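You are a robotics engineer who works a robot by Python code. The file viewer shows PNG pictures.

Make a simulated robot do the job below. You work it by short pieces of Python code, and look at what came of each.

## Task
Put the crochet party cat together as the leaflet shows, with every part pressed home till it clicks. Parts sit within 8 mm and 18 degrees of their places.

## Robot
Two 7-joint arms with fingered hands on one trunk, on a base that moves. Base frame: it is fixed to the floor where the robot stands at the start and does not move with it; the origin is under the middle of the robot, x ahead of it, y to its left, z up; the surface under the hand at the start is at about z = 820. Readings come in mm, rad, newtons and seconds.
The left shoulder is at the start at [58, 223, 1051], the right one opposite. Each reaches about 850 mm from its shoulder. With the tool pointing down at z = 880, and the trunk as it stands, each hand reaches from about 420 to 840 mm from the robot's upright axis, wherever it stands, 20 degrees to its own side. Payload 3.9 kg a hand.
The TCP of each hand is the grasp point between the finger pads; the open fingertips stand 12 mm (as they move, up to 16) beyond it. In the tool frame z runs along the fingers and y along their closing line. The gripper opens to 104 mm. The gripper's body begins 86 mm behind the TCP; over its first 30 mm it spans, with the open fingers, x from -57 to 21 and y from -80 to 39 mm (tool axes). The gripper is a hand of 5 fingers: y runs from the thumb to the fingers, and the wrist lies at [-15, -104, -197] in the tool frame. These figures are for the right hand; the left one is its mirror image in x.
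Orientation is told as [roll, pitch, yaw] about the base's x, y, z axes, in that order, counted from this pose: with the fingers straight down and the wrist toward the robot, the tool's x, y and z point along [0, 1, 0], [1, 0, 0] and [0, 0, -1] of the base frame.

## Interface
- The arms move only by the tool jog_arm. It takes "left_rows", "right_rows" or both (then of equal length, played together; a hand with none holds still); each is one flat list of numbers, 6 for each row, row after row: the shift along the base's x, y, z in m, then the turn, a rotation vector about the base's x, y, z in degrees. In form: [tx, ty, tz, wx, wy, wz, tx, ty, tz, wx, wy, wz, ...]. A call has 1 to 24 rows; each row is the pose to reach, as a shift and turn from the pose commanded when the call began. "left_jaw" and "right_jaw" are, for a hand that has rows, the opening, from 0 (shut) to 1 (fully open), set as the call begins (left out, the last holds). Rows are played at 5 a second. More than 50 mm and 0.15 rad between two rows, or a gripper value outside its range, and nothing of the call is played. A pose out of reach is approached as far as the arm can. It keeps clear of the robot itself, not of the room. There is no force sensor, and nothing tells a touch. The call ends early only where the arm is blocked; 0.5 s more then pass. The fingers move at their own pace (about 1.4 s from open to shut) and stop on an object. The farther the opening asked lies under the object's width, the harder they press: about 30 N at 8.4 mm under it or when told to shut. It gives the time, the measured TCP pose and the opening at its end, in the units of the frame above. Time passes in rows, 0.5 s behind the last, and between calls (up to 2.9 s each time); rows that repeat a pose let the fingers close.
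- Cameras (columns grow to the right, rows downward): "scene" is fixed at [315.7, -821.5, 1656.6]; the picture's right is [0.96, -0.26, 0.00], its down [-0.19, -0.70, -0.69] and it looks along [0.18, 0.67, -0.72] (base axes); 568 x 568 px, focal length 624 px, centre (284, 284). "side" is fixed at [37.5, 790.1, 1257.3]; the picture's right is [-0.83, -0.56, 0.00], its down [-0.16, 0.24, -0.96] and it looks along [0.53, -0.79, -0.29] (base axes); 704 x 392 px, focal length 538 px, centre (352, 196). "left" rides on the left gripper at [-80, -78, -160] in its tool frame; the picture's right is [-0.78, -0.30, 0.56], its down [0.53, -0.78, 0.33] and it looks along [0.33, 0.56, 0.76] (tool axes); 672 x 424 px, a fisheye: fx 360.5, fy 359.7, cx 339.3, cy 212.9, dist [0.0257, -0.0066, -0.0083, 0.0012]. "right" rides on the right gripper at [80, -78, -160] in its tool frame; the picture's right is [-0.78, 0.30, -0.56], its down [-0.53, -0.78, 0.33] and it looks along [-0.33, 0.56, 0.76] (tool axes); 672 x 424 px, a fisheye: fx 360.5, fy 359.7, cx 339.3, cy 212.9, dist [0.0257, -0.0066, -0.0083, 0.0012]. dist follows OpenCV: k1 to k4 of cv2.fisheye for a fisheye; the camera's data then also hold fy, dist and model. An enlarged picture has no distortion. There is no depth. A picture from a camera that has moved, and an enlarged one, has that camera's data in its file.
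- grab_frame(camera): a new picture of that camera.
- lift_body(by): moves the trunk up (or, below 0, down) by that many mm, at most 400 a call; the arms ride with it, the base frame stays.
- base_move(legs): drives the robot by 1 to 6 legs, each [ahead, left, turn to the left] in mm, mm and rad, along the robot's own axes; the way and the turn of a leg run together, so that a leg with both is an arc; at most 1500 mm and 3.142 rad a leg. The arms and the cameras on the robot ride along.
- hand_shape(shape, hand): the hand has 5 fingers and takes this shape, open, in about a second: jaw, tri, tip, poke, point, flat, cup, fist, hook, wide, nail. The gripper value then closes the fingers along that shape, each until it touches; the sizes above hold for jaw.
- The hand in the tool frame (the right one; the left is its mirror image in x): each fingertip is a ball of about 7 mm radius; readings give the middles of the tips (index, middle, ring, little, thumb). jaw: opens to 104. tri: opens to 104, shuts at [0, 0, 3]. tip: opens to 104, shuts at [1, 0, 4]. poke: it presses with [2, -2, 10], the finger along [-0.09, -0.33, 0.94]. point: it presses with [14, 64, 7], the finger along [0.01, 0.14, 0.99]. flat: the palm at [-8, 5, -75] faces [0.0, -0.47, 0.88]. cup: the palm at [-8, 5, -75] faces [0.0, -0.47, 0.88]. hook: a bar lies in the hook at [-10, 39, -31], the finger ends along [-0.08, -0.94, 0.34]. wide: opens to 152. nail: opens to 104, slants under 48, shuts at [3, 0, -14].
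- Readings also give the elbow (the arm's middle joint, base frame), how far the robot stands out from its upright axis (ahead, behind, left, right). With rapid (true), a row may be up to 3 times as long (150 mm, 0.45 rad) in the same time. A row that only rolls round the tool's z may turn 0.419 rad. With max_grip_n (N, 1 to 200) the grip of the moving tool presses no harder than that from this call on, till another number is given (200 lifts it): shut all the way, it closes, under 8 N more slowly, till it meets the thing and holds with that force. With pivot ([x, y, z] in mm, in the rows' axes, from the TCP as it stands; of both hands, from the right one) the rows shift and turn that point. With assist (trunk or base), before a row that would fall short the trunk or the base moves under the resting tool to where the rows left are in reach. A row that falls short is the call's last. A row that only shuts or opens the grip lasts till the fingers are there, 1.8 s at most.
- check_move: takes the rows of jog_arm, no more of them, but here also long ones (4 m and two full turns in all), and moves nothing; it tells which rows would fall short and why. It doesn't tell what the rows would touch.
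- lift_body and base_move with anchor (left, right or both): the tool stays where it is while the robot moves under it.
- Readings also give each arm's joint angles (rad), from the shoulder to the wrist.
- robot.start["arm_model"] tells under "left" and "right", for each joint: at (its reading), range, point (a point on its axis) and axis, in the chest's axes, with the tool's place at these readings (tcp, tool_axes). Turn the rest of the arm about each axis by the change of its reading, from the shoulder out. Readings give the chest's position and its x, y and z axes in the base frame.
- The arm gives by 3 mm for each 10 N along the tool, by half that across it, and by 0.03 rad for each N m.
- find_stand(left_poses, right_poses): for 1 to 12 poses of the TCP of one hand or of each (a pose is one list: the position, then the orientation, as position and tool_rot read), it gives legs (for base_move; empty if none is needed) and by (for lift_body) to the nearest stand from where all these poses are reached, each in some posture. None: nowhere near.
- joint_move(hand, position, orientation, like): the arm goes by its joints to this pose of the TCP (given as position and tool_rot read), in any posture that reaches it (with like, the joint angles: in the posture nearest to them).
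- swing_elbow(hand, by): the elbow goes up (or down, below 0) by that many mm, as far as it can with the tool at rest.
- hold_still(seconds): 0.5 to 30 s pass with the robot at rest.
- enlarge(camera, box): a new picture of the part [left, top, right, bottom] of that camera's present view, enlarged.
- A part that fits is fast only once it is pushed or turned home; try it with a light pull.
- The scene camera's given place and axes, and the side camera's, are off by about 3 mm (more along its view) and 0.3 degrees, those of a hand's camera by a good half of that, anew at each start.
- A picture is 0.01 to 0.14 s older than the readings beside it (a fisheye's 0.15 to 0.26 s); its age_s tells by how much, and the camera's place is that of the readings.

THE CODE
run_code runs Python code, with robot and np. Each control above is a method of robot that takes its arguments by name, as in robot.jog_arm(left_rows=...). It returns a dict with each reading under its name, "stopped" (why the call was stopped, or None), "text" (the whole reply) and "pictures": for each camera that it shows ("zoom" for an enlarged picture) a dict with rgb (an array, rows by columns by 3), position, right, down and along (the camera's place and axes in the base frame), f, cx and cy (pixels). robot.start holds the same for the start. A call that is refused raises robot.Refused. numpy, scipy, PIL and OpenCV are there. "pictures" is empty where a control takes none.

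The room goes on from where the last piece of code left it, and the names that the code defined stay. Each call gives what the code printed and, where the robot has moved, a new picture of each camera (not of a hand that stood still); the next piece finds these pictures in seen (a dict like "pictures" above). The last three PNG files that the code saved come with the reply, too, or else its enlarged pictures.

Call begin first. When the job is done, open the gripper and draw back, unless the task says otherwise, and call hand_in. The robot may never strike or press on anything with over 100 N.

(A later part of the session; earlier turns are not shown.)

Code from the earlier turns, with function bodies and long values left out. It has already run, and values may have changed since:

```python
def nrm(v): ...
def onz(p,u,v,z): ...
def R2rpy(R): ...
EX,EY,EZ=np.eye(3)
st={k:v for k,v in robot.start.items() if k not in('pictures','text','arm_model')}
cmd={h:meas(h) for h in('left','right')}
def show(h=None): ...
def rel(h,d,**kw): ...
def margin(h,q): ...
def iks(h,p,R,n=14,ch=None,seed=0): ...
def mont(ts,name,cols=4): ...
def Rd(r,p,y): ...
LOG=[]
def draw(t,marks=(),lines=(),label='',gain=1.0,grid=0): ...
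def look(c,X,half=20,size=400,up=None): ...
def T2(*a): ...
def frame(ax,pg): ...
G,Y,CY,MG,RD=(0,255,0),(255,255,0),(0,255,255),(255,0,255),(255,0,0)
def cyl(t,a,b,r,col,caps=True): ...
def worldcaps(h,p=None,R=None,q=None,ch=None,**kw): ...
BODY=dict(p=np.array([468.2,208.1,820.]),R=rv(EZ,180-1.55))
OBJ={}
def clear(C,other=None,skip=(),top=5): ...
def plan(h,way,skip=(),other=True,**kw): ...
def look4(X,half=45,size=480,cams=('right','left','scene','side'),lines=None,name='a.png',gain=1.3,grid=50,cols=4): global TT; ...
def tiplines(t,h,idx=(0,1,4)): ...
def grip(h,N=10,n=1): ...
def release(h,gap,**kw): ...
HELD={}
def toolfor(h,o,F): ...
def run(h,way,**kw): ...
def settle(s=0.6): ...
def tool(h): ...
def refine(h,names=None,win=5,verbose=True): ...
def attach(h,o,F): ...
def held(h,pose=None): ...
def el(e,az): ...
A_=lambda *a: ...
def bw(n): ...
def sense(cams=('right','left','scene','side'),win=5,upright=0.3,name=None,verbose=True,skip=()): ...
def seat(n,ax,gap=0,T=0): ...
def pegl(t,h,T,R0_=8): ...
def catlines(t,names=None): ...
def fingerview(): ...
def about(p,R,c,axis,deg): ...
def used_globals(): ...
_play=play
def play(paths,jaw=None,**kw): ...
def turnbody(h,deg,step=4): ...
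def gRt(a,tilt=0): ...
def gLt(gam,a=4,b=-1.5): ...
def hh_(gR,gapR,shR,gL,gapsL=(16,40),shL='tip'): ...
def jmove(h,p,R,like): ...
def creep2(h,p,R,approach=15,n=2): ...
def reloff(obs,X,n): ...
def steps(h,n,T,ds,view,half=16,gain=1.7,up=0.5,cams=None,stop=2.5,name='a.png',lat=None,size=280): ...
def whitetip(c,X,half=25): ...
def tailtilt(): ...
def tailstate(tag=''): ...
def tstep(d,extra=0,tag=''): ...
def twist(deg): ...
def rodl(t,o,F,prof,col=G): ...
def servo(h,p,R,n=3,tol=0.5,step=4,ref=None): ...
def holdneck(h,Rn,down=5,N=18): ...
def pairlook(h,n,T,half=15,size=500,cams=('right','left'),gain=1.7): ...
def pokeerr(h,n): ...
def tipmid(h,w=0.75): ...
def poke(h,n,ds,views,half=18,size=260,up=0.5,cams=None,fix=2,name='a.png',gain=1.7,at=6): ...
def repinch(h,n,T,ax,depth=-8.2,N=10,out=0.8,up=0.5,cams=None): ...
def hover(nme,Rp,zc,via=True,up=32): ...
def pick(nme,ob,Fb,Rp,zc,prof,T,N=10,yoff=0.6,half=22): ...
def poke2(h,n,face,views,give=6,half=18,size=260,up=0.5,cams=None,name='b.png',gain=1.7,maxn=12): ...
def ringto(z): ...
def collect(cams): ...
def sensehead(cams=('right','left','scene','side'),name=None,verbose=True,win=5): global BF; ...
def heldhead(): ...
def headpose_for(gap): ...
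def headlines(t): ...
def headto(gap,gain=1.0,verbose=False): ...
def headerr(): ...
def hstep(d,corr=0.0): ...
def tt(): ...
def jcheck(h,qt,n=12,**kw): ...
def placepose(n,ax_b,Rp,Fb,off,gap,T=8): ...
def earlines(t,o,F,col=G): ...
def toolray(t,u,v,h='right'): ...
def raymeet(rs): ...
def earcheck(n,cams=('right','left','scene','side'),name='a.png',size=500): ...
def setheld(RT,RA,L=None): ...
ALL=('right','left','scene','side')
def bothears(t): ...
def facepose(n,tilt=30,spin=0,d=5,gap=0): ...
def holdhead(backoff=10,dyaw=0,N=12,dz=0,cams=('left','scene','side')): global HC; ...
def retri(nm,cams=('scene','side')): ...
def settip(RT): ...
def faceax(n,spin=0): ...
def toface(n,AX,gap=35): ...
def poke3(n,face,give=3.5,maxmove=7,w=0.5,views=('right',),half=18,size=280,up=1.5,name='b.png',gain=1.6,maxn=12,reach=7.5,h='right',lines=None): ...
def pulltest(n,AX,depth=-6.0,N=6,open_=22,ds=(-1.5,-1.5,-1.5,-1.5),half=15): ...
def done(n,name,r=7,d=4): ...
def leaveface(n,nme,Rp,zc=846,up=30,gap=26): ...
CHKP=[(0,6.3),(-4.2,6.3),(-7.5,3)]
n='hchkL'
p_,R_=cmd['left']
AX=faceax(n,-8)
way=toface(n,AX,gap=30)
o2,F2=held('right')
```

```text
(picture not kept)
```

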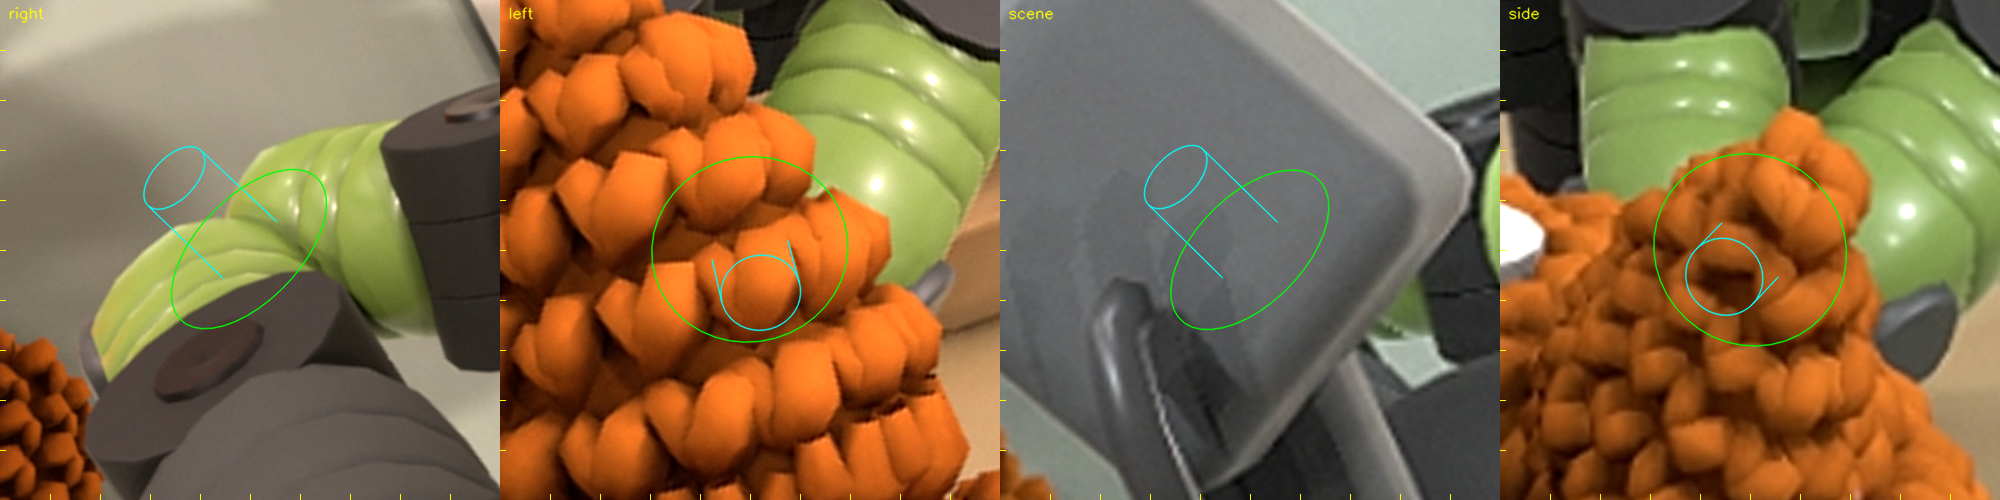

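```python
print(LOG[-6:] if isinstance(LOG,list) else type(LOG))
Xc=onz(seen['side'],460,260,834);print(Xc)
way=[([500,0,1000],Rd(30,0,10)),([430,-110,950],Rd(-15,0,0))];plan('right',way);run('right',way);release('right',30);settle();refine('right')
look4(Xc,half=35,size=600,cams=ALL,gain=1.5,cols=2)
```

```text
[('left', (array([ 460.,  300., 1010.]), array([[-0.  ,  1.  , -0.  ],
       [ 0.82, -0.  , -0.57],
       [-0.57, -0.  , -0.82]])), (array([ 459.8,  302.3, 1011.2]), array([[-0.  ,  1.  ,  0.01],
       [ 0.82,  0.01, -0.58],
       [-0.58,  0.  , -0.82]])), (array([ 381.3,  329.8, 1187.4]), array([[-0.29, -0.78,  0.56],
       [-0.96,  0.24, -0.16],
       [-0.01, -0.58, -0.81]])), array([ 1.84,  1.51, -1.34,  1.99,  1.85, -1.03,  0.7 ]), (array([  15.7,    2. , 1065.1]), array([[ 0.99,  0.  ,  0.16],
       [ 0.  ,  1.  ,  0.  ],
       [-0.16, -0.  ,  0.99]]))), ('left', (array([ 480.,  230., 1010.]), array([[ 0.64,  0.75,  0.13],
       [ 0.77, -0.63, -0.11],
       [-0.  ,  0.17, -0.98]])), (array([ 478.7,  232.4, 1011. ]), array([[ 0.64,  0.76,  0.13],
       [ 0.77, -0.63, -0.11],
       [ 0.  ,  0.17, -0.98]])), (array([ 348.2,  237.8, 1155.7]), array([[-0.65, -0.2 ,  0.74],
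       [-0.47,  0.86, -0.18],
       [-0.6 , -0.46, -0.65]])), array([ 1.92,  1.25, -1.35,  2.02,  1.71, -1.08,  0.14]), (array([  17.6,   -0.4, 1063.2]), array([[ 0.99,  0.  ,  0.16],
       [ 0.  ,  1.  , -0.  ],
       [-0.16,  0.  ,  0.99]]))), ('right', (array([ 500., -200., 1010.]), array([[-0.  ,  0.87,  0.5 ],
       [ 1.  ,  0.  ,  0.  ],
       [ 0.  ,  0.5 , -0.87]])), (array([ 499.2, -199.1, 1012.8]), array([[ 0.  ,  0.87,  0.5 ],
       [ 1.  , -0.  , -0.  ],
       [-0.  ,  0.5 , -0.87]])), (array([ 352.3, -120.5, 1110.3]), array([[-0.02, -0.51,  0.86],
       [-0.77, -0.54, -0.33],
       [ 0.63, -0.67, -0.38]])), array([ 1.82,  1.07, -1.38,  2.41,  0.67, -1.44,  1.35]), (array([  15.7,   -0. , 1065.5]), array([[ 0.99,  0.  ,  0.16],
       [-0.  ,  1.  ,  0.  ],
       [-0.16, -0.  ,  0.99]]))), ('right', (array([ 480., -100., 1030.]), array([[-0.37,  0.93,  0.1 ],
       [ 0.92,  0.34,  0.22],
       [ 0.17,  0.17, -0.97]])), (array([ 477. ,  -99.7, 1031.9]), array([[-0.37,  0.92,  0.1 ],
       [ 0.91,  0.34,  0.22],
       [ 0.17,  0.18, -0.97]])), (array([ 360. ,  -90. , 1186.6]), array([[ 0.5 , -0.48,  0.72],
       [-0.73, -0.68,  0.06],
       [ 0.46, -0.55, -0.69]])), array([ 1.91,  0.89, -1.28,  2.13,  1.33, -1.24,  1.  ]), (array([  16.2,    0.9, 1067.2]), array([[ 0.99,  0.  ,  0.15],
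       [-0.  ,  1.  ,  0.  ],
       [-0.15, -0.  ,  0.99]]))), ('right', (array([ 470.,   90., 1000.]), array([[-0.64,  0.75, -0.15],
       [ 0.65,  0.63,  0.42],
       [ 0.42,  0.17, -0.89]])), (array([467.5,  90.5, 998.7]), array([[-0.63,  0.76, -0.15],
       [ 0.65,  0.63,  0.42],
       [ 0.42,  0.17, -0.89]])), (array([ 382.7,   25.1, 1164.5]), array([[ 0.8 , -0.3 ,  0.52],
       [-0.55, -0.7 ,  0.45],
       [ 0.23, -0.65, -0.72]])), array([ 1.73,  0.46, -1.28,  1.84,  1.41, -0.97,  0.85]), (array([  16.5,    1.4, 1067.1]), array([[ 0.99,  0.  ,  0.15],
       [-0.  ,  1.  ,  0.  ],
       [-0.15, -0.  ,  0.99]]))), ('right', (array([440., 130., 990.]), array([[-0.43,  0.77,  0.47],
       [ 0.89,  0.28,  0.36],
       [ 0.14,  0.57, -0.81]])), (array([438.9, 131.5, 990.3]), array([[-0.43,  0.77,  0.47],
       [ 0.89,  0.28,  0.35],
       [ 0.14,  0.57, -0.81]])), (array([ 268.9,  121.5, 1087.6]), array([[ 0.3 , -0.21,  0.93],
       [-0.81, -0.58,  0.13],
       [ 0.51, -0.79, -0.34]])), array([ 1.74,  0.2 , -1.49,  2.2 ,  0.38, -1.52,  1.64]), (array([  14. ,    2.8, 1066.5]), array([[ 0.99,  0.  ,  0.15],
       [-0.  ,  1.  ,  0.  ],
       [-0.15, -0.  ,  0.99]])))]
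[ 398.88 -126.37  834.  ]
right [ 500.    0. 1000.] ik True mg 0.49 [(76.3, 'leaflet', 'palm'), (89.3, 'cat_eyeL', 't0'), (91.1, 'cat_armL', 't0'), (93.4, 'cat_head', 't0')]
right [ 430. -110.  950.] ik True mg 0.30 [(111.4, 'tray', 't0'), (117.4, 'table', 't0'), (120.0, 'rim', 't0'), (127.8, 'muz', 't0')]
every row is in reach
refine right ['hat'] dx [ 0.17 -0.21  0.54 -1.15 -0.16  0.31] res [0.04]
at 1564 s; pictures: scene, right, side, a.png
```

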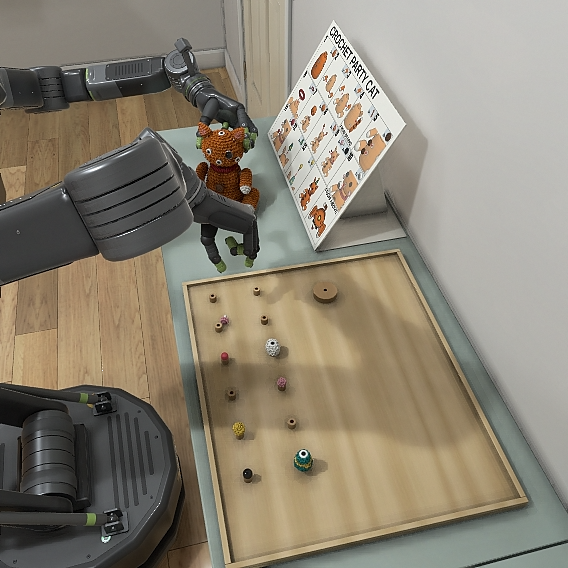

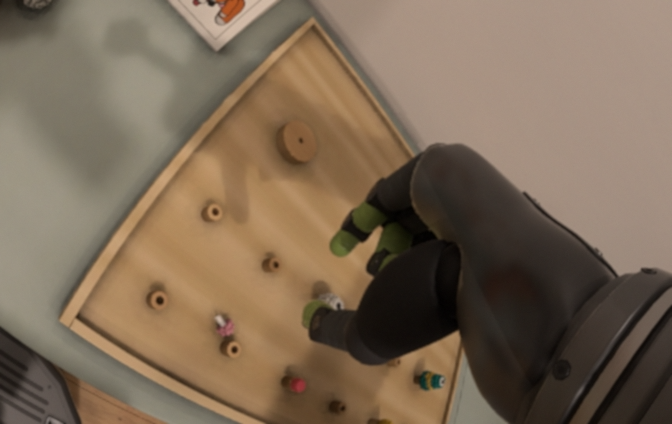

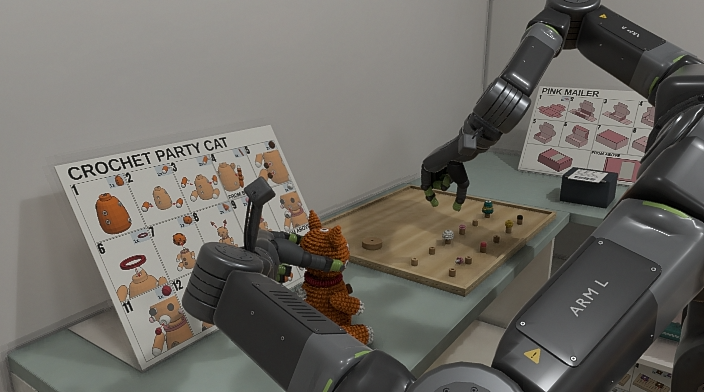

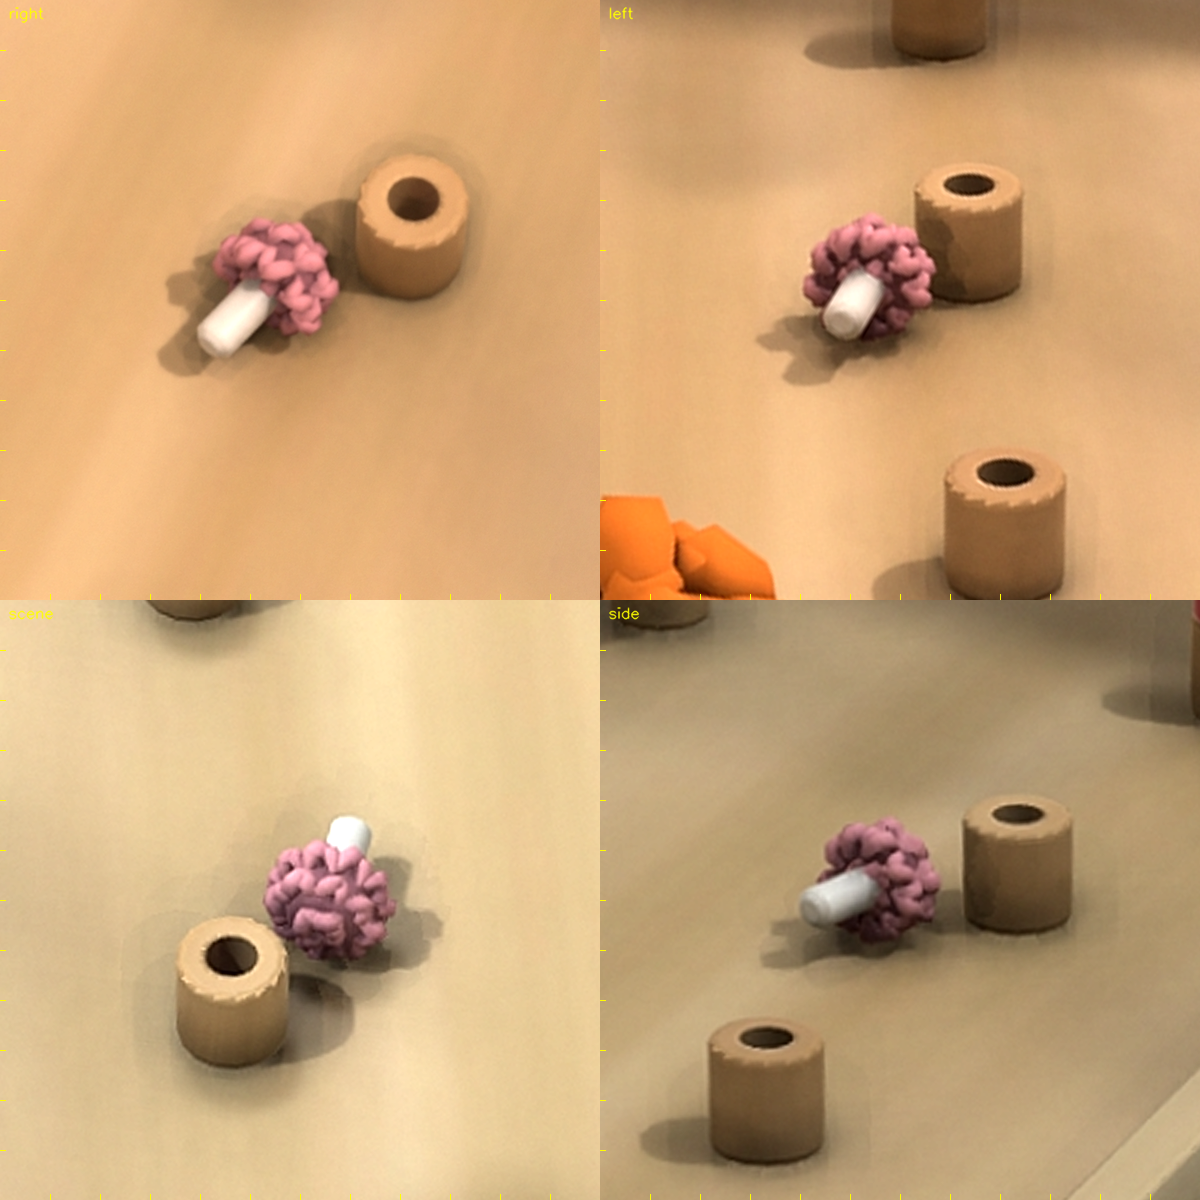

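```python
Xt=T2((TT['right'],212,344),(TT['left'],245,323),(TT['side'],215,307));Xb=T2((TT['right'],265,283),(TT['left'],269,279),(TT['side'],272,281))
pg=nrm(Xt-Xb);print(Xt,Xb,np.linalg.norm(Xt-Xb),pg,np.degrees(np.arctan2(pg[1],pg[0])),np.degrees(np.arcsin(pg[2])))
Xs=T2((TT['right'],413,199),(TT['left'],369,184),(TT['side'],418,213),(TT['scene'],231,356));print('stand',Xs)
azc=np.degrees(np.arctan2(pg[1],pg[0]));ob=Xt-8.3*pg;Fc=frame(el(0,azc+90),pg)
OBJ['stand1']=[(A_(*Xs[:2],826),A_(*Xs[:2],836),6.4),(Xs+[3,0,-3],Xs+[-3,0,-3],4),(Xs+[0,3,-3],Xs+[0,-3,-3],4)]
for r in (20,30,40,50):
    Rp=Rd(r,0,azc-90);pp=A_(*(ob-2.5*pg)[:2],836.3)-3.9*Rp[:,2]+0.8*Rp[:,1]
    qs=[q for q in iks('right',pp,Rp,n=6) if q[5]<0]
    print(r,[(np.round(q,1).tolist(),round(margin('right',q),2)) for q in qs[:1]],clear(worldcaps('right',pp,Rp,qs[0] if qs else None,gap=22,shape='tip'),None,(),4),clear(worldcaps('right',pp,Rp,None,gap=10,shape='tip'),None,(),2))
look4(ob,half=14,size=480,cams=ALL,gain=1.4,lines=lambda t:rodl(t,ob,Fc,CHKP)+cyl(t,ob,ob+8*pg,2.5,CY))
```

```text
[ 405.95 -116.67  836.07] [ 402.57 -126.    836.52] 9.939153676575241 [ 0.34  0.94 -0.05] 70.08250853000857 -2.6023811764891023
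stand [ 389.38 -139.86  841.45]
20 [([0.2, 0.4, -0.4, 2.4, 0.1, -1.7, 1.1], 0.16)] [(3.1, 'tray', 't4'), (3.9, 'stand1', 't4'), (9.1, 'table', 't4'), (19.2, 'nose', 'f3')] [(1.1, 'stand1', 't4'), (3.1, 'tray', 't4')]
30 [([0.1, 0.5, -0.4, 2.4, 0.2, -1.4, 1.2], 0.15)] [(3.1, 'tray', 't4'), (3.2, 'stand1', 't4'), (9.1, 'table', 't4'), (10.0, 'nose', 'f3')] [(0.3, 'stand1', 't4'), (3.1, 'tray', 't4')]
40 [([-0.0, 0.5, -0.2, 2.4, 0.3, -1.2, 1.1], 0.16)] [(-0.1, 'nose', 'f3'), (2.5, 'stand1', 't4'), (3.0, 'tray', 't4'), (9.0, 'table', 't4')] [(-1.1, 'stand1', 't4'), (-0.1, 'nose', 'f3')]
50 [([0.1, 0.9, -0.6, 2.3, 0.2, -0.8, 1.8], 0.2)] [(-10.0, 'nose', 'f3'), (-0.0, 'tray', 'f3'), (1.5, 'stand1', 't4'), (6.0, 'table', 'f3')] [(-10.0, 'nose', 'f3'), (-2.4, 'stand1', 't4')]
at 1564 s; pictures: a.png
```

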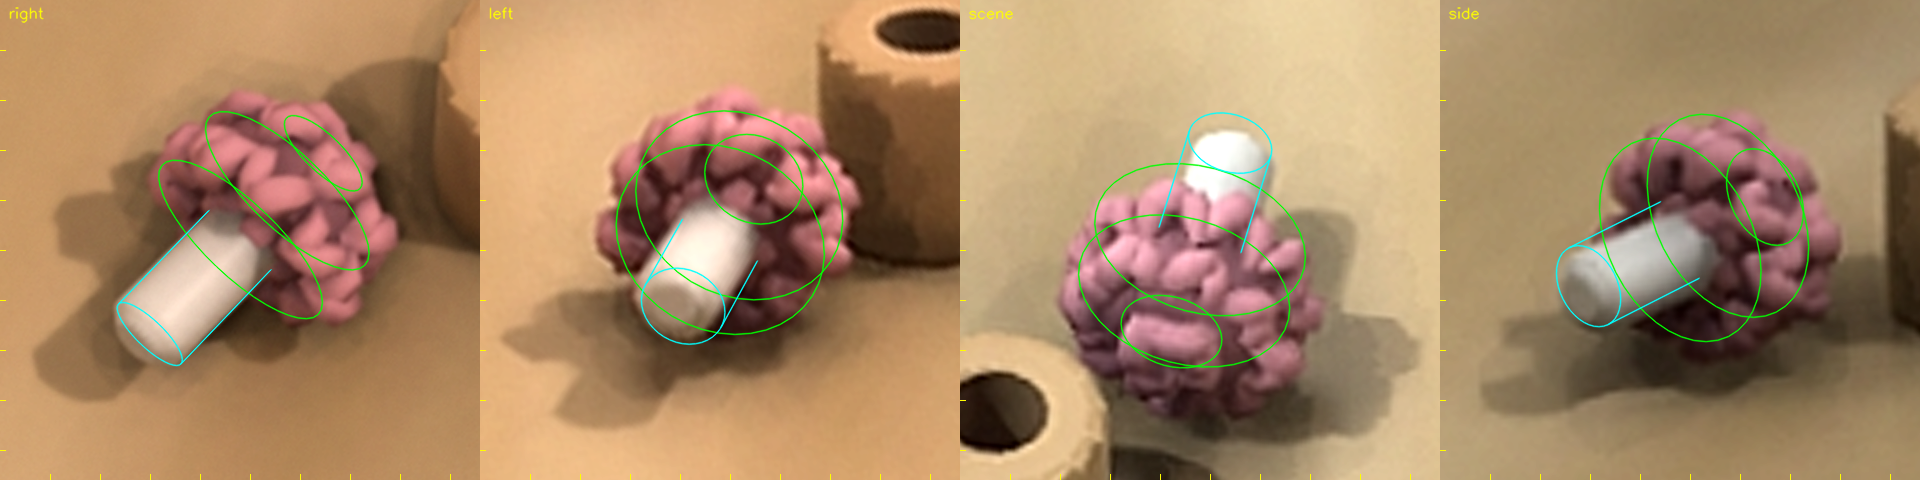

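```python
Rp=Rd(27,0,azc-90);Cc=ob-3.8*pg;pp=A_(Cc[0],Cc[1],837.4)-3.9*Rp[:,2]+1.0*Rp[:,1]
way=[(pp+[0,0,70],Rp),(pp+[0,0,22],Rp)];plan('right',way+[(pp,Rp)],gap=24,shape='tip')
release('right',24);run('right',way,step=20,dstep=5);settle();refine('right');show('right')
servo('right',pp+[0,0,3],Rp,n=2)
look4(Cc,half=24,size=600,cams=ALL,gain=1.5,lines=lambda t:rodl(t,ob,Fc,CHKP[:2])+tiplines(t,'right',(0,4)),cols=2)
```

```text
right [ 402.17 -130.04  910.87] ik True mg 0.05 [(59.4, 'stand1', 't4'), (69.1, 'rim', 't4'), (71.9, 'nose', 'f3'), (74.2, 'tray', 't4')]
right [ 402.17 -130.04  862.87] ik True mg 0.08 [(14.7, 'stand1', 't4'), (26.2, 'tray', 't4'), (28.1, 'nose', 'f3'), (32.2, 'table', 't4')]
right [ 402.17 -130.04  840.87] ik True mg 0.14 [(3.2, 'stand1', 't4'), (4.2, 'tray', 't4'), (10.2, 'table', 't4'), (12.4, 'nose', 'f3')]
every row is in reach
refine right ['hat'] dx [ 0.23 -0.28  0.83 -1.36 -0.23  0.33] res [0.05]
right p [ 400.9 -130.3  864. ] err [-1.27 -0.26  1.13] rerr [ 0.08 -0.09  0.04] gap 22.6 q [ 1.7   0.91 -2.13  2.4   0.36 -1.17  2.39]
final err [ 0.36 -0.02 -0.47]
at 1572 s; pictures: scene, right, side, a.png
```

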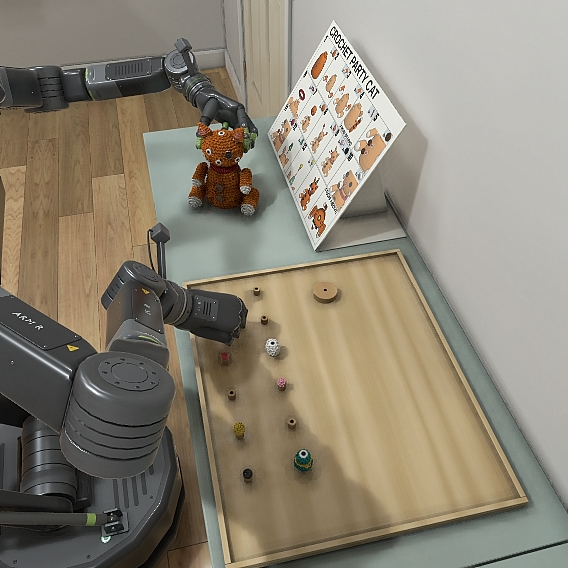

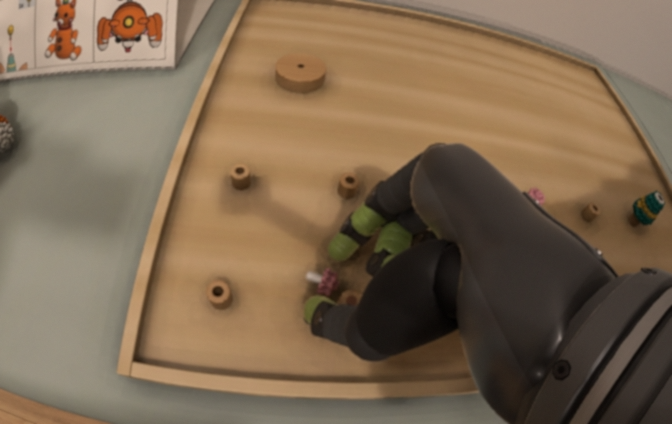

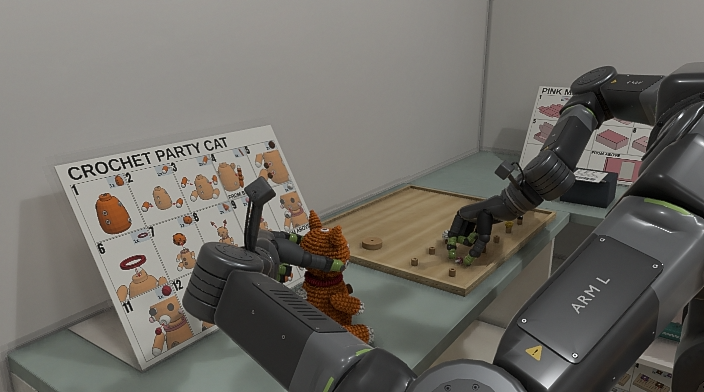

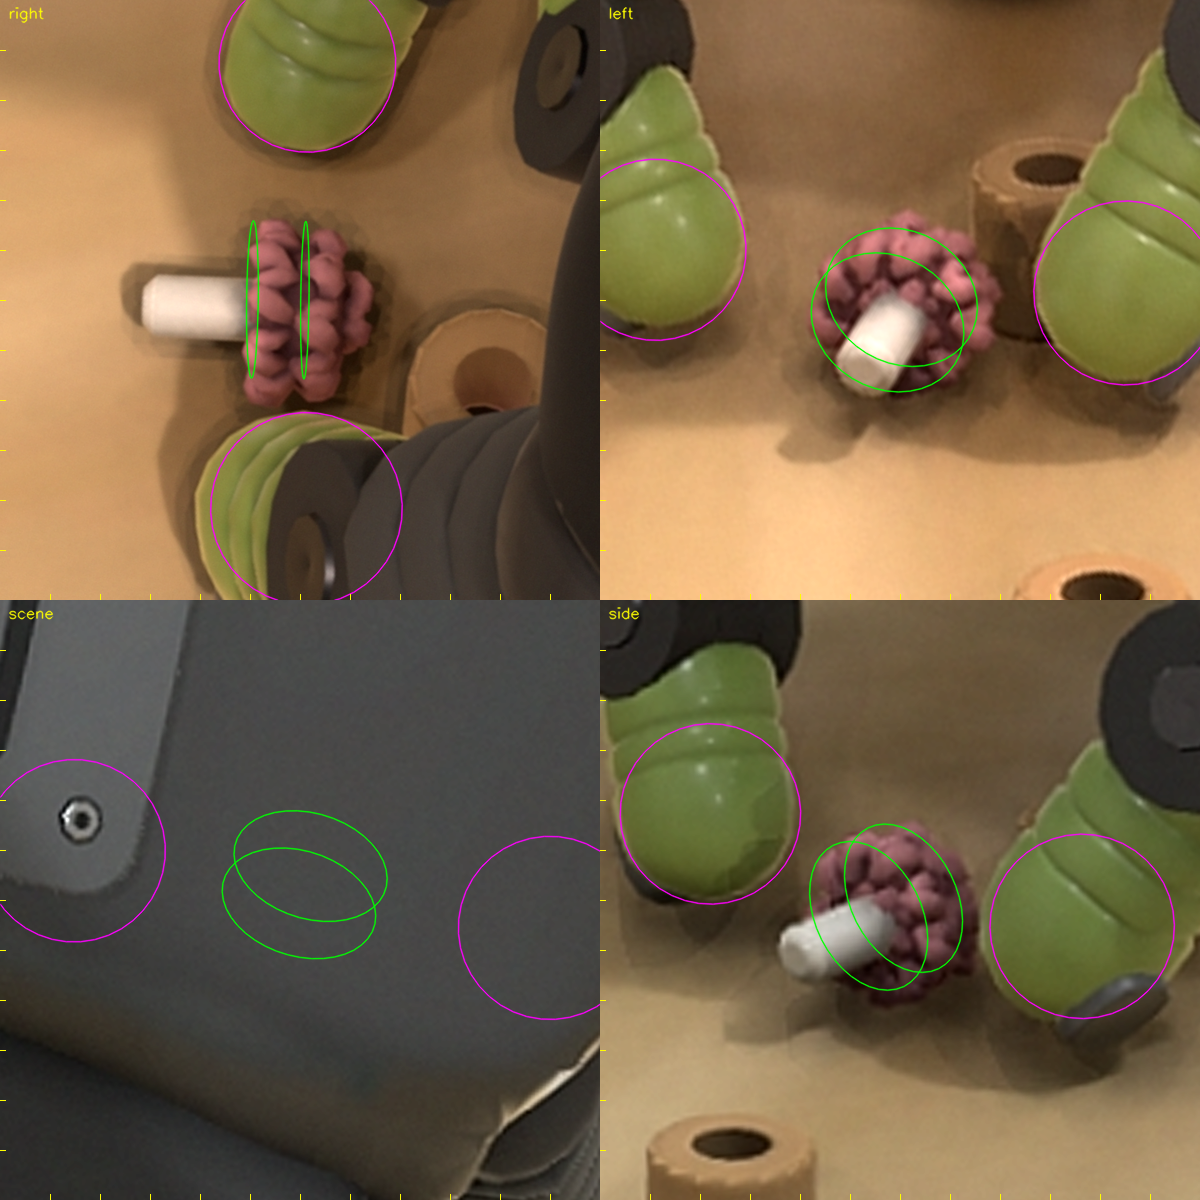

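```python
rel('right',A_(0,0,-3.0)+1.0*pg,step=2);settle();refine('right',verbose=False);print(tool('right')[0]-pp,st['right_fingertips'])
grip('right',4);grip('right',5);settle();refine('right',verbose=False);attach('right',ob,Fc)
def watch(nn=4,dt=1.5,half=16,cams=('right','left'),size=380,name='a.png'):
    ts=[]
    for i in range(nn):
        o2,F2=held('right');ts.append([draw(t,gain=1.5,lines=pegl(t,'right',8,8),label='%.1f'%st['clock']) for t in [look(c,o2,half,size,EZ) for c in cams] if t is not None])
        print(st['clock'],st['right_finger_gap'],st['right_fingertips'][0],st['right_fingertips'][4])
        if i<nn-1: settle(dt)
    mont([r[j] for j in range(len(ts[0])) for r in ts],name,len(ts))
rel('right',[0,0,4],step=2);settle();refine('right',verbose=False);watch(5,2.0)
```

```text
[0.48 0.36 1.33] [[0.1, 19.2, 4.2], [-9.0, -3.7, -47.2], [-23.8, -7.3, -54.8], [-36.2, -8.5, -62.4], [-0.5, -19.5, 3.0]]
right gap 5.1 [[0.3, 9.3, 4.2], [-9.0, -2.7, -55.5], [-24.9, -7.2, -61.8], [-36.2, -6.7, -68.2], [0.8, -14.0, 3.8]]
right gap 6.3 [[0.3, 9.3, 4.2], [-9.4, -3.0, -56.5], [-24.5, -5.3, -64.2], [-36.8, -6.2, -68.8], [0.8, -14.0, 3.8]]
1579.2 7.6 [-0.1, 11.0, 3.9] [1.3, -14.7, 3.1]
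1581.2 7.6 [-0.1, 11.0, 3.9] [1.3, -14.7, 3.1]
1583.2 7.6 [-0.1, 11.0, 3.9] [1.3, -14.7, 3.1]
1585.2 7.6 [-0.1, 11.0, 3.9] [1.3, -14.7, 3.1]
1587.2 7.6 [-0.1, 11.0, 3.9] [1.3, -14.7, 3.1]
at 1587 s; pictures: scene, right, side, a.png
```

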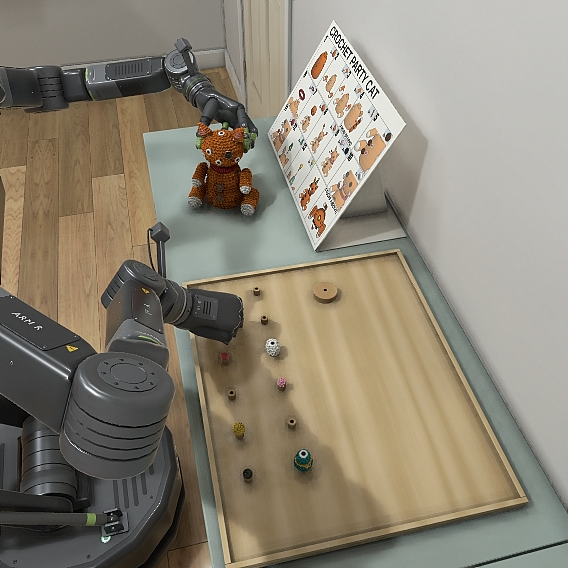

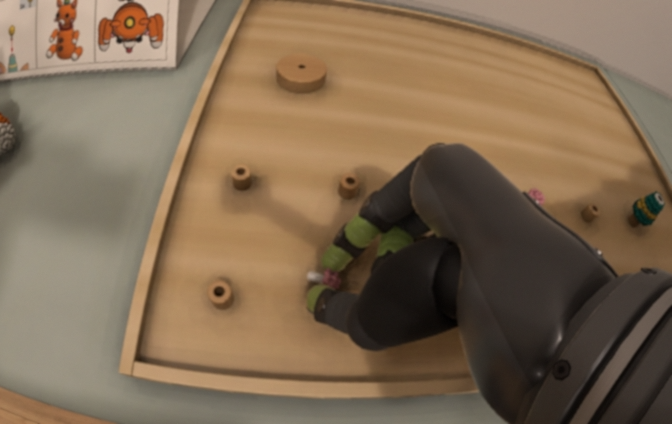

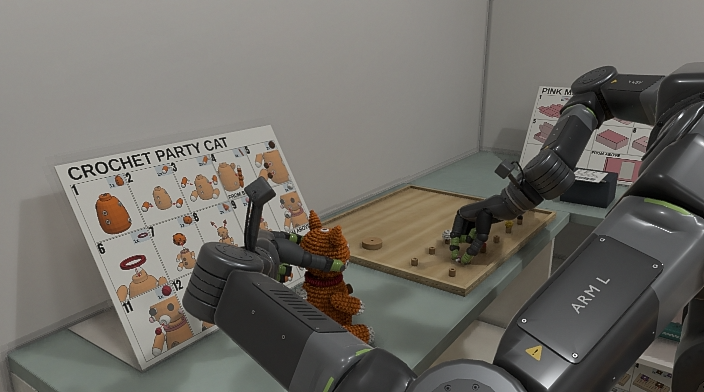

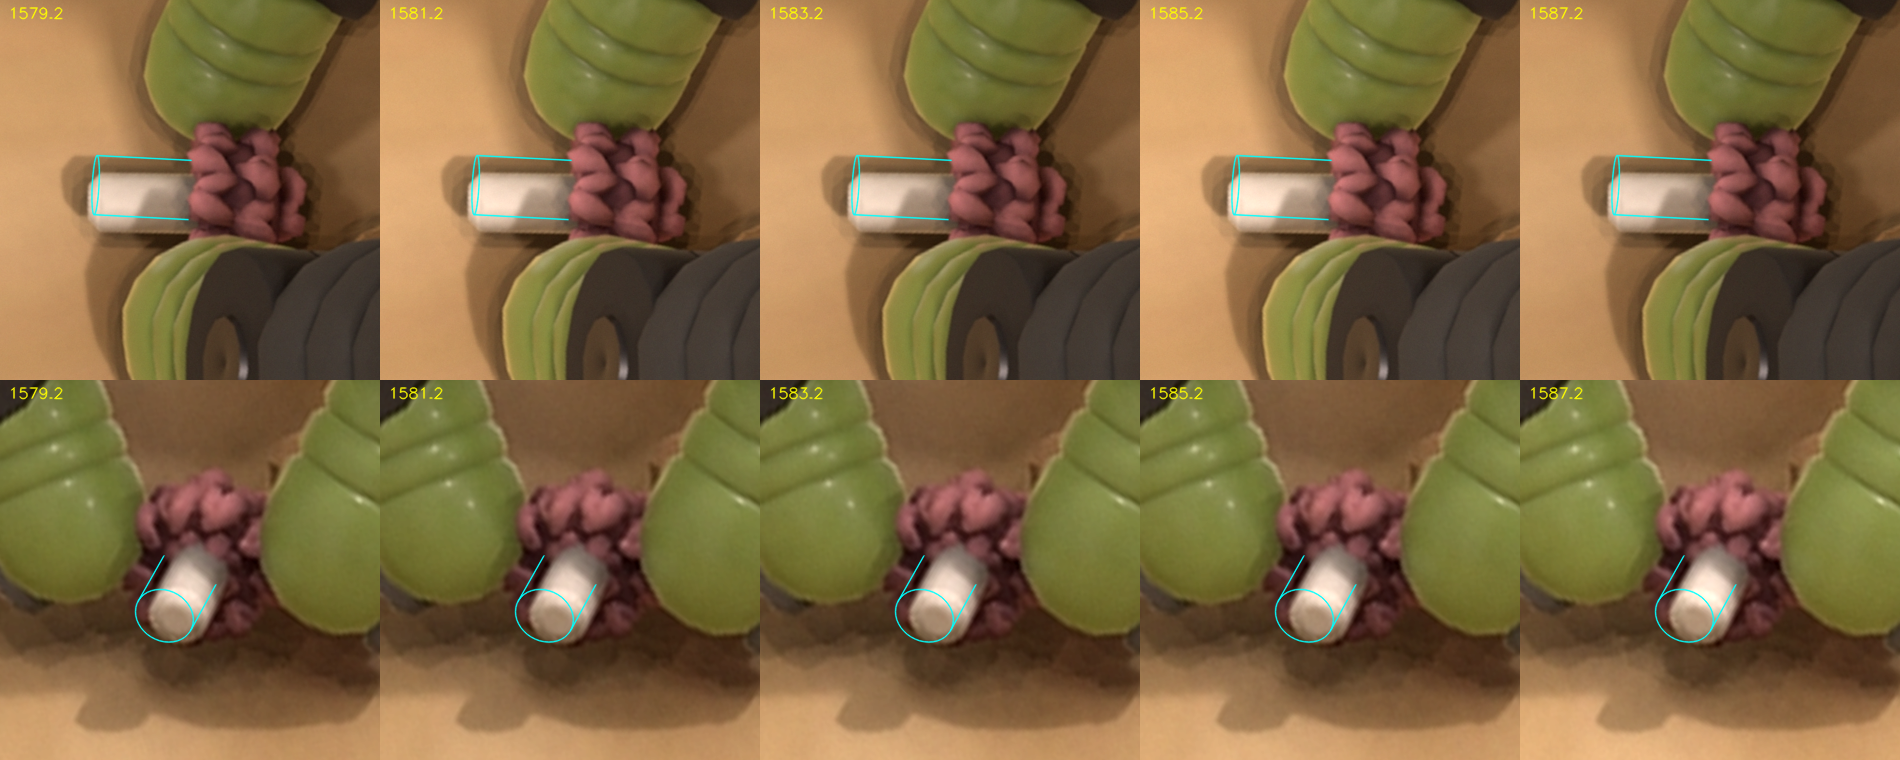

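```python
GN={'right':5,'left':12}
_play0=_play
def _play(paths,jaw=None,**kw):
    hs=list(paths)
    if len(hs)==1:
        if 'max_grip_n' in kw: GN[hs[0]]=kw['max_grip_n']
        else: kw['max_grip_n']=GN[hs[0]]
    return _play0(paths,jaw,**kw)
rel('right',[0,0,16],step=4);watch(1);rel('right',[0,0,24],step=8);settle();refine('right',verbose=False)
o2,F2=held('right');look4(o2,half=16,size=500,gain=1.6,cams=ALL,lines=lambda t:pegl(t,'right',8,8)+tiplines(t,'right',(0,4)),name='b.png');print(st['right_finger_gap'],st['right_fingertips'])
```

```text
1588.4 7.6 [-0.1, 11.0, 3.9] [1.3, -14.7, 3.1]
7.6 [[-0.1, 11.0, 3.9], [-8.2, -2.9, -53.6], [-24.5, -5.5, -60.6], [-36.1, -7.2, -67.2], [1.3, -14.7, 3.1]]
at 1590 s; pictures: scene, right, side, a.png, b.png
```

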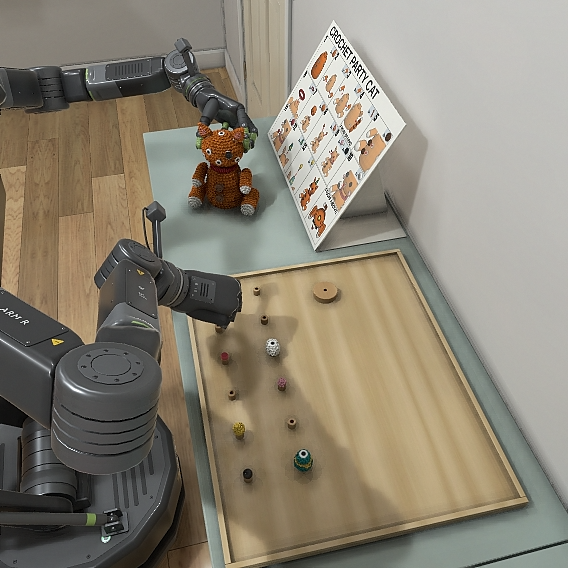

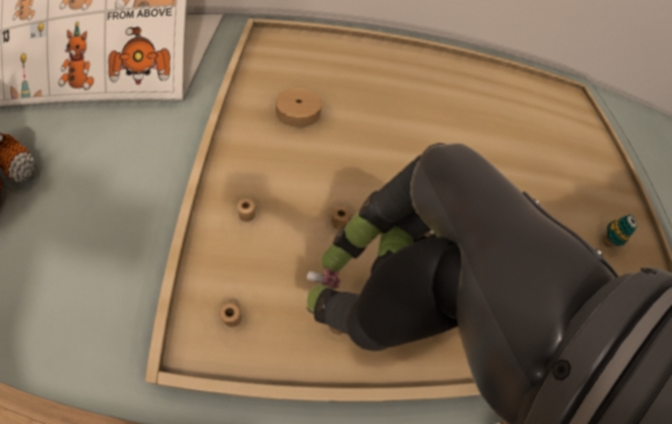

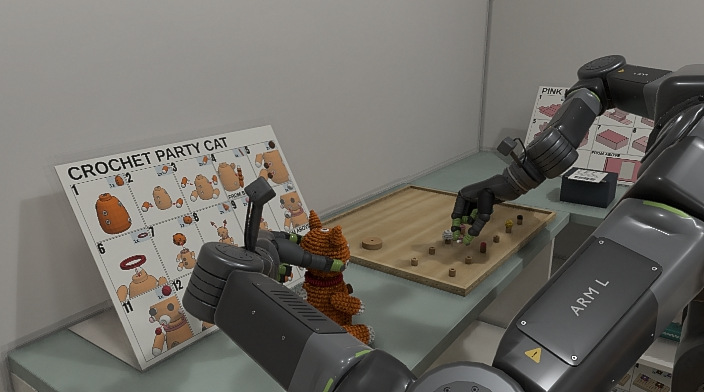

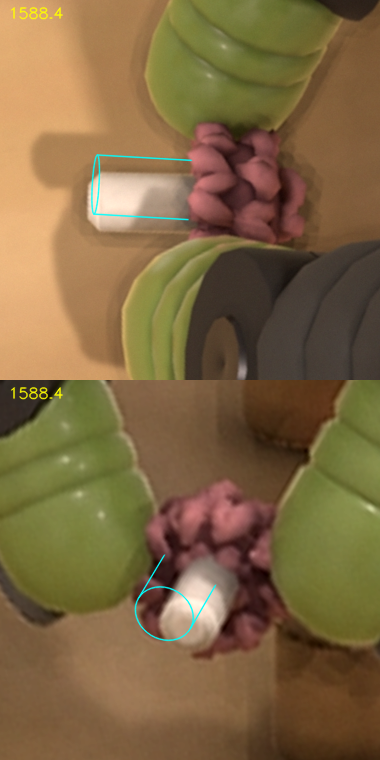

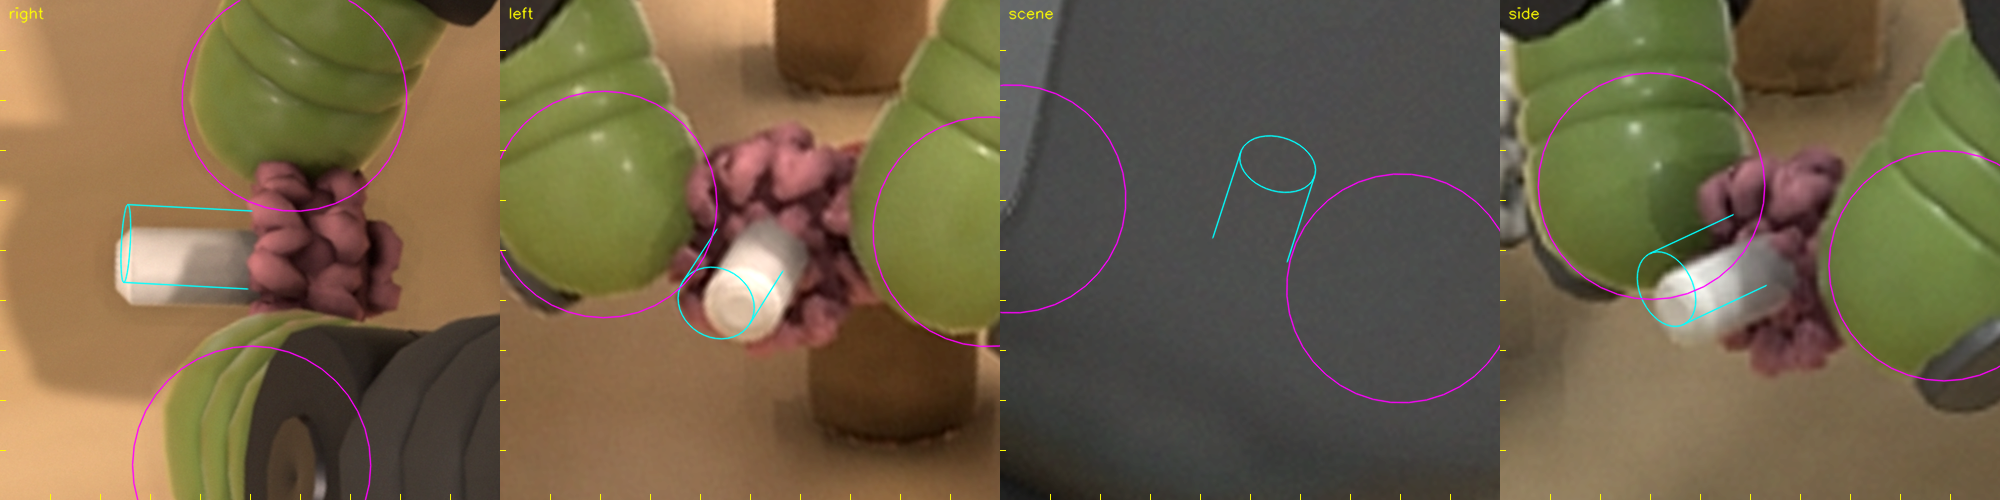

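```python
def setpeg(RT,RB,L=8.3,mix=0.5):
    tipT,e1=raymeet(RT);bT,e2=raymeet(RB);ho,hF=HELD['right'];pg=nrm(tipT-bT);print('tip',tipT,e1,'was',ho+L*hF[:,1],'root',bT,e2,np.linalg.norm(tipT-bT),pg,hF[:,1])
    pg=nrm((1-mix)*pg+mix*hF[:,1]);HELD['right']=(tipT-L*pg,frame(hF[:,0]-(hF[:,0]@pg)*pg,pg))
setpeg([toolray(TT['right'],118,265),toolray(TT['left'],236,306),toolray(TT['side'],175,311)],[toolray(TT['right'],255,268),toolray(TT['left'],270,257),toolray(TT['side'],262,268)],mix=0.3)
OBJ.pop('stand1');sense(cams=('left','scene','side'),upright=1.0)
for sp in (-45,-30,-15,0,15,30):
    p,R=toolfor('right',*seat(n,BODY['R']@faceax(n,sp),-6,8));qs=[q for q in iks('right',p,R,n=6) if q[5]<0]
    print(sp,np.degrees(R2rpy(R)).round(),round(margin('right',qs[0]),2) if qs else None,clear(worldcaps('right',p,R,qs[0] if qs else None,gap=16,shape='tip'),worldcaps('left'),(),4))
```

```text
tip [ 9.27 -2.39 11.52] [0.04 0.54 0.56] was [ 9.34 -1.04 11.07] root [ 1.49 -2.07  7.5 ] [0.12 0.33 0.35] 8.761327505155664 [ 0.89 -0.04  0.46] [0.87 0.   0.49]
seen left:headtop scene:headtop scene:heyeR scene:hchkL scene:hmuz side:headtop side:hchkR +2 static
body [476.79 210.95 820.97] rpy [   0.33    0.55 -116.74] moved [-0.66 -1.3   0.03 -0.13  0.15  0.1 ] {'left': [-0.05, 0.54, -0.08]}
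-45 [ 41. -45.  13.] 0.63 [(-0.3, 'cat_head', 't4'), (8.5, 'cat_eyeL', 'th'), (11.1, 'cat_earL', 'f0'), (15.7, 'OTHER', 't0')]
-30 [ 38. -30.  16.] 0.65 [(-0.8, 'cat_head', 't4'), (3.8, 'cat_eyeL', 'th'), (12.0, 'cat_earL', 'f0'), (13.7, 'OTHER', 't0')]
-15 [ 37. -15.  19.] 0.64 [(-1.2, 'cat_head', 't4'), (0.7, 'cat_eyeL', 'th'), (11.9, 'OTHER', 't0'), (15.5, 'cat_earL', 'f0')]
0 [36. -0. 21.] 0.6 [(-1.6, 'cat_head', 't4'), (-0.2, 'cat_eyeL', 't4'), (10.7, 'OTHER', 'f0'), (21.1, 'cat_earL', 'f0')]
15 [36. 15. 23.] 0.49 [(-2.0, 'cat_head', 't4'), (-0.5, 'cat_eyeL', 't4'), (11.9, 'OTHER', 'f0'), (24.9, 'cat_armL', 't0')]
30 [37. 29. 26.] 0.34 [(-2.2, 'cat_head', 't4'), (0.4, 'cat_eyeL', 't4'), (15.5, 'OTHER', 'f0'), (20.6, 'cat_armL', 't0')]
at 1590 s; pictures: z.png
```

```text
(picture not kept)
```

```python
def carryto(way,step=15,dstep=4,mingap=2.5):
    for w in way:
        run('right',[w],step=step,dstep=dstep);f_=st['right_fingertips'];print(st['right_finger_gap'],f_[0],f_[4])
        if f_[0][1]-f_[4][1]<14.6+mingap: raise RuntimeError('lost the part')
AX=faceax(n,-36);p,R=toolfor('right',*seat(n,BODY['R']@AX,30,8));nn=bw(n)[1]
way=[([450,-40,905],Rd(30,-10,-5)),(p+nn*45+[0,0,0],R),(p,R)];p2,R2=toolfor('right',*seat(n,BODY['R']@AX,-6,8));plan('right',way+[(p2,R2)])
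carryto(way);settle();sense(upright=1.0)
o2,F2=held('right');look4(o2,half=16,size=500,gain=1.6,cams=ALL,lines=lambda t:pegl(t,'right',8,8))
```

```text
right [450. -40. 905.] ik True mg 0.11 [(51.6, 'tray', 't0'), (51.9, 'rim', 't4'), (57.6, 'table', 't0'), (61.7, 'nose', 'f3')]
right [530.26  95.73 937.08] ik True mg 0.30 [(56.2, 'rim', 't4'), (60.9, 'cat_armL', 't4'), (70.5, 'tray', 't4'), (76.3, 'table', 't4')]
right [512.97 136.79 943.43] ik True mg 0.60 [(33.0, 'cat_head', 't4'), (34.4, 'cat_eyeL', 't4'), (37.0, 'cat_armL', 't4'), (46.0, 'cat_ring', 't4')]
right [499.13 169.64 948.5 ] ik True mg 0.63 [(-1.9, 'cat_head', 't4'), (4.6, 'cat_eyeL', 'th'), (12.0, 'cat_earL', 'f0'), (16.4, 'OTHER', 't0')]
every row is in reach
7.6 [-0.1, 11.0, 3.9] [1.3, -14.7, 3.1]
7.6 [-0.1, 11.0, 3.9] [1.3, -14.7, 3.1]
7.6 [-0.1, 11.0, 3.9] [1.3, -14.7, 3.1]
seen right:heyeR right:hchkR right:hmuz left:headtop scene:headtop scene:heyeR scene:hmuz side:headtop side:hchkR +0 static
body [475.46 217.12 821.15] rpy [  -0.85    2.1  -116.28] moved [-1.33  6.17  0.18  1.91  0.36  0.49] {'right': [-0.04, -0.06, -1.39], 'left': [0.18, 0.38, -0.61]}
at 1596 s; pictures: scene, right, side, z.png, a.png
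```

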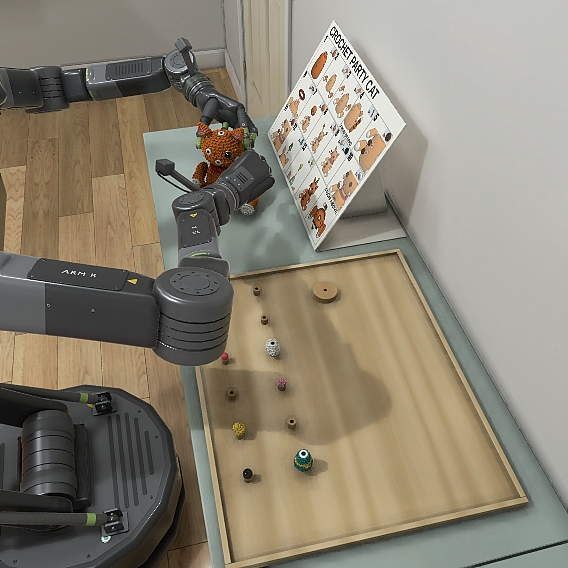

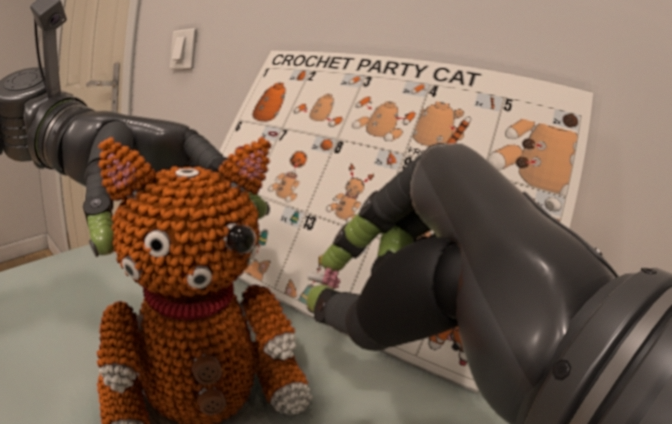

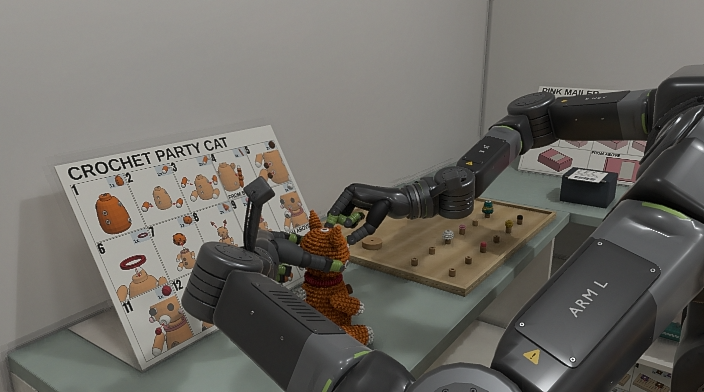

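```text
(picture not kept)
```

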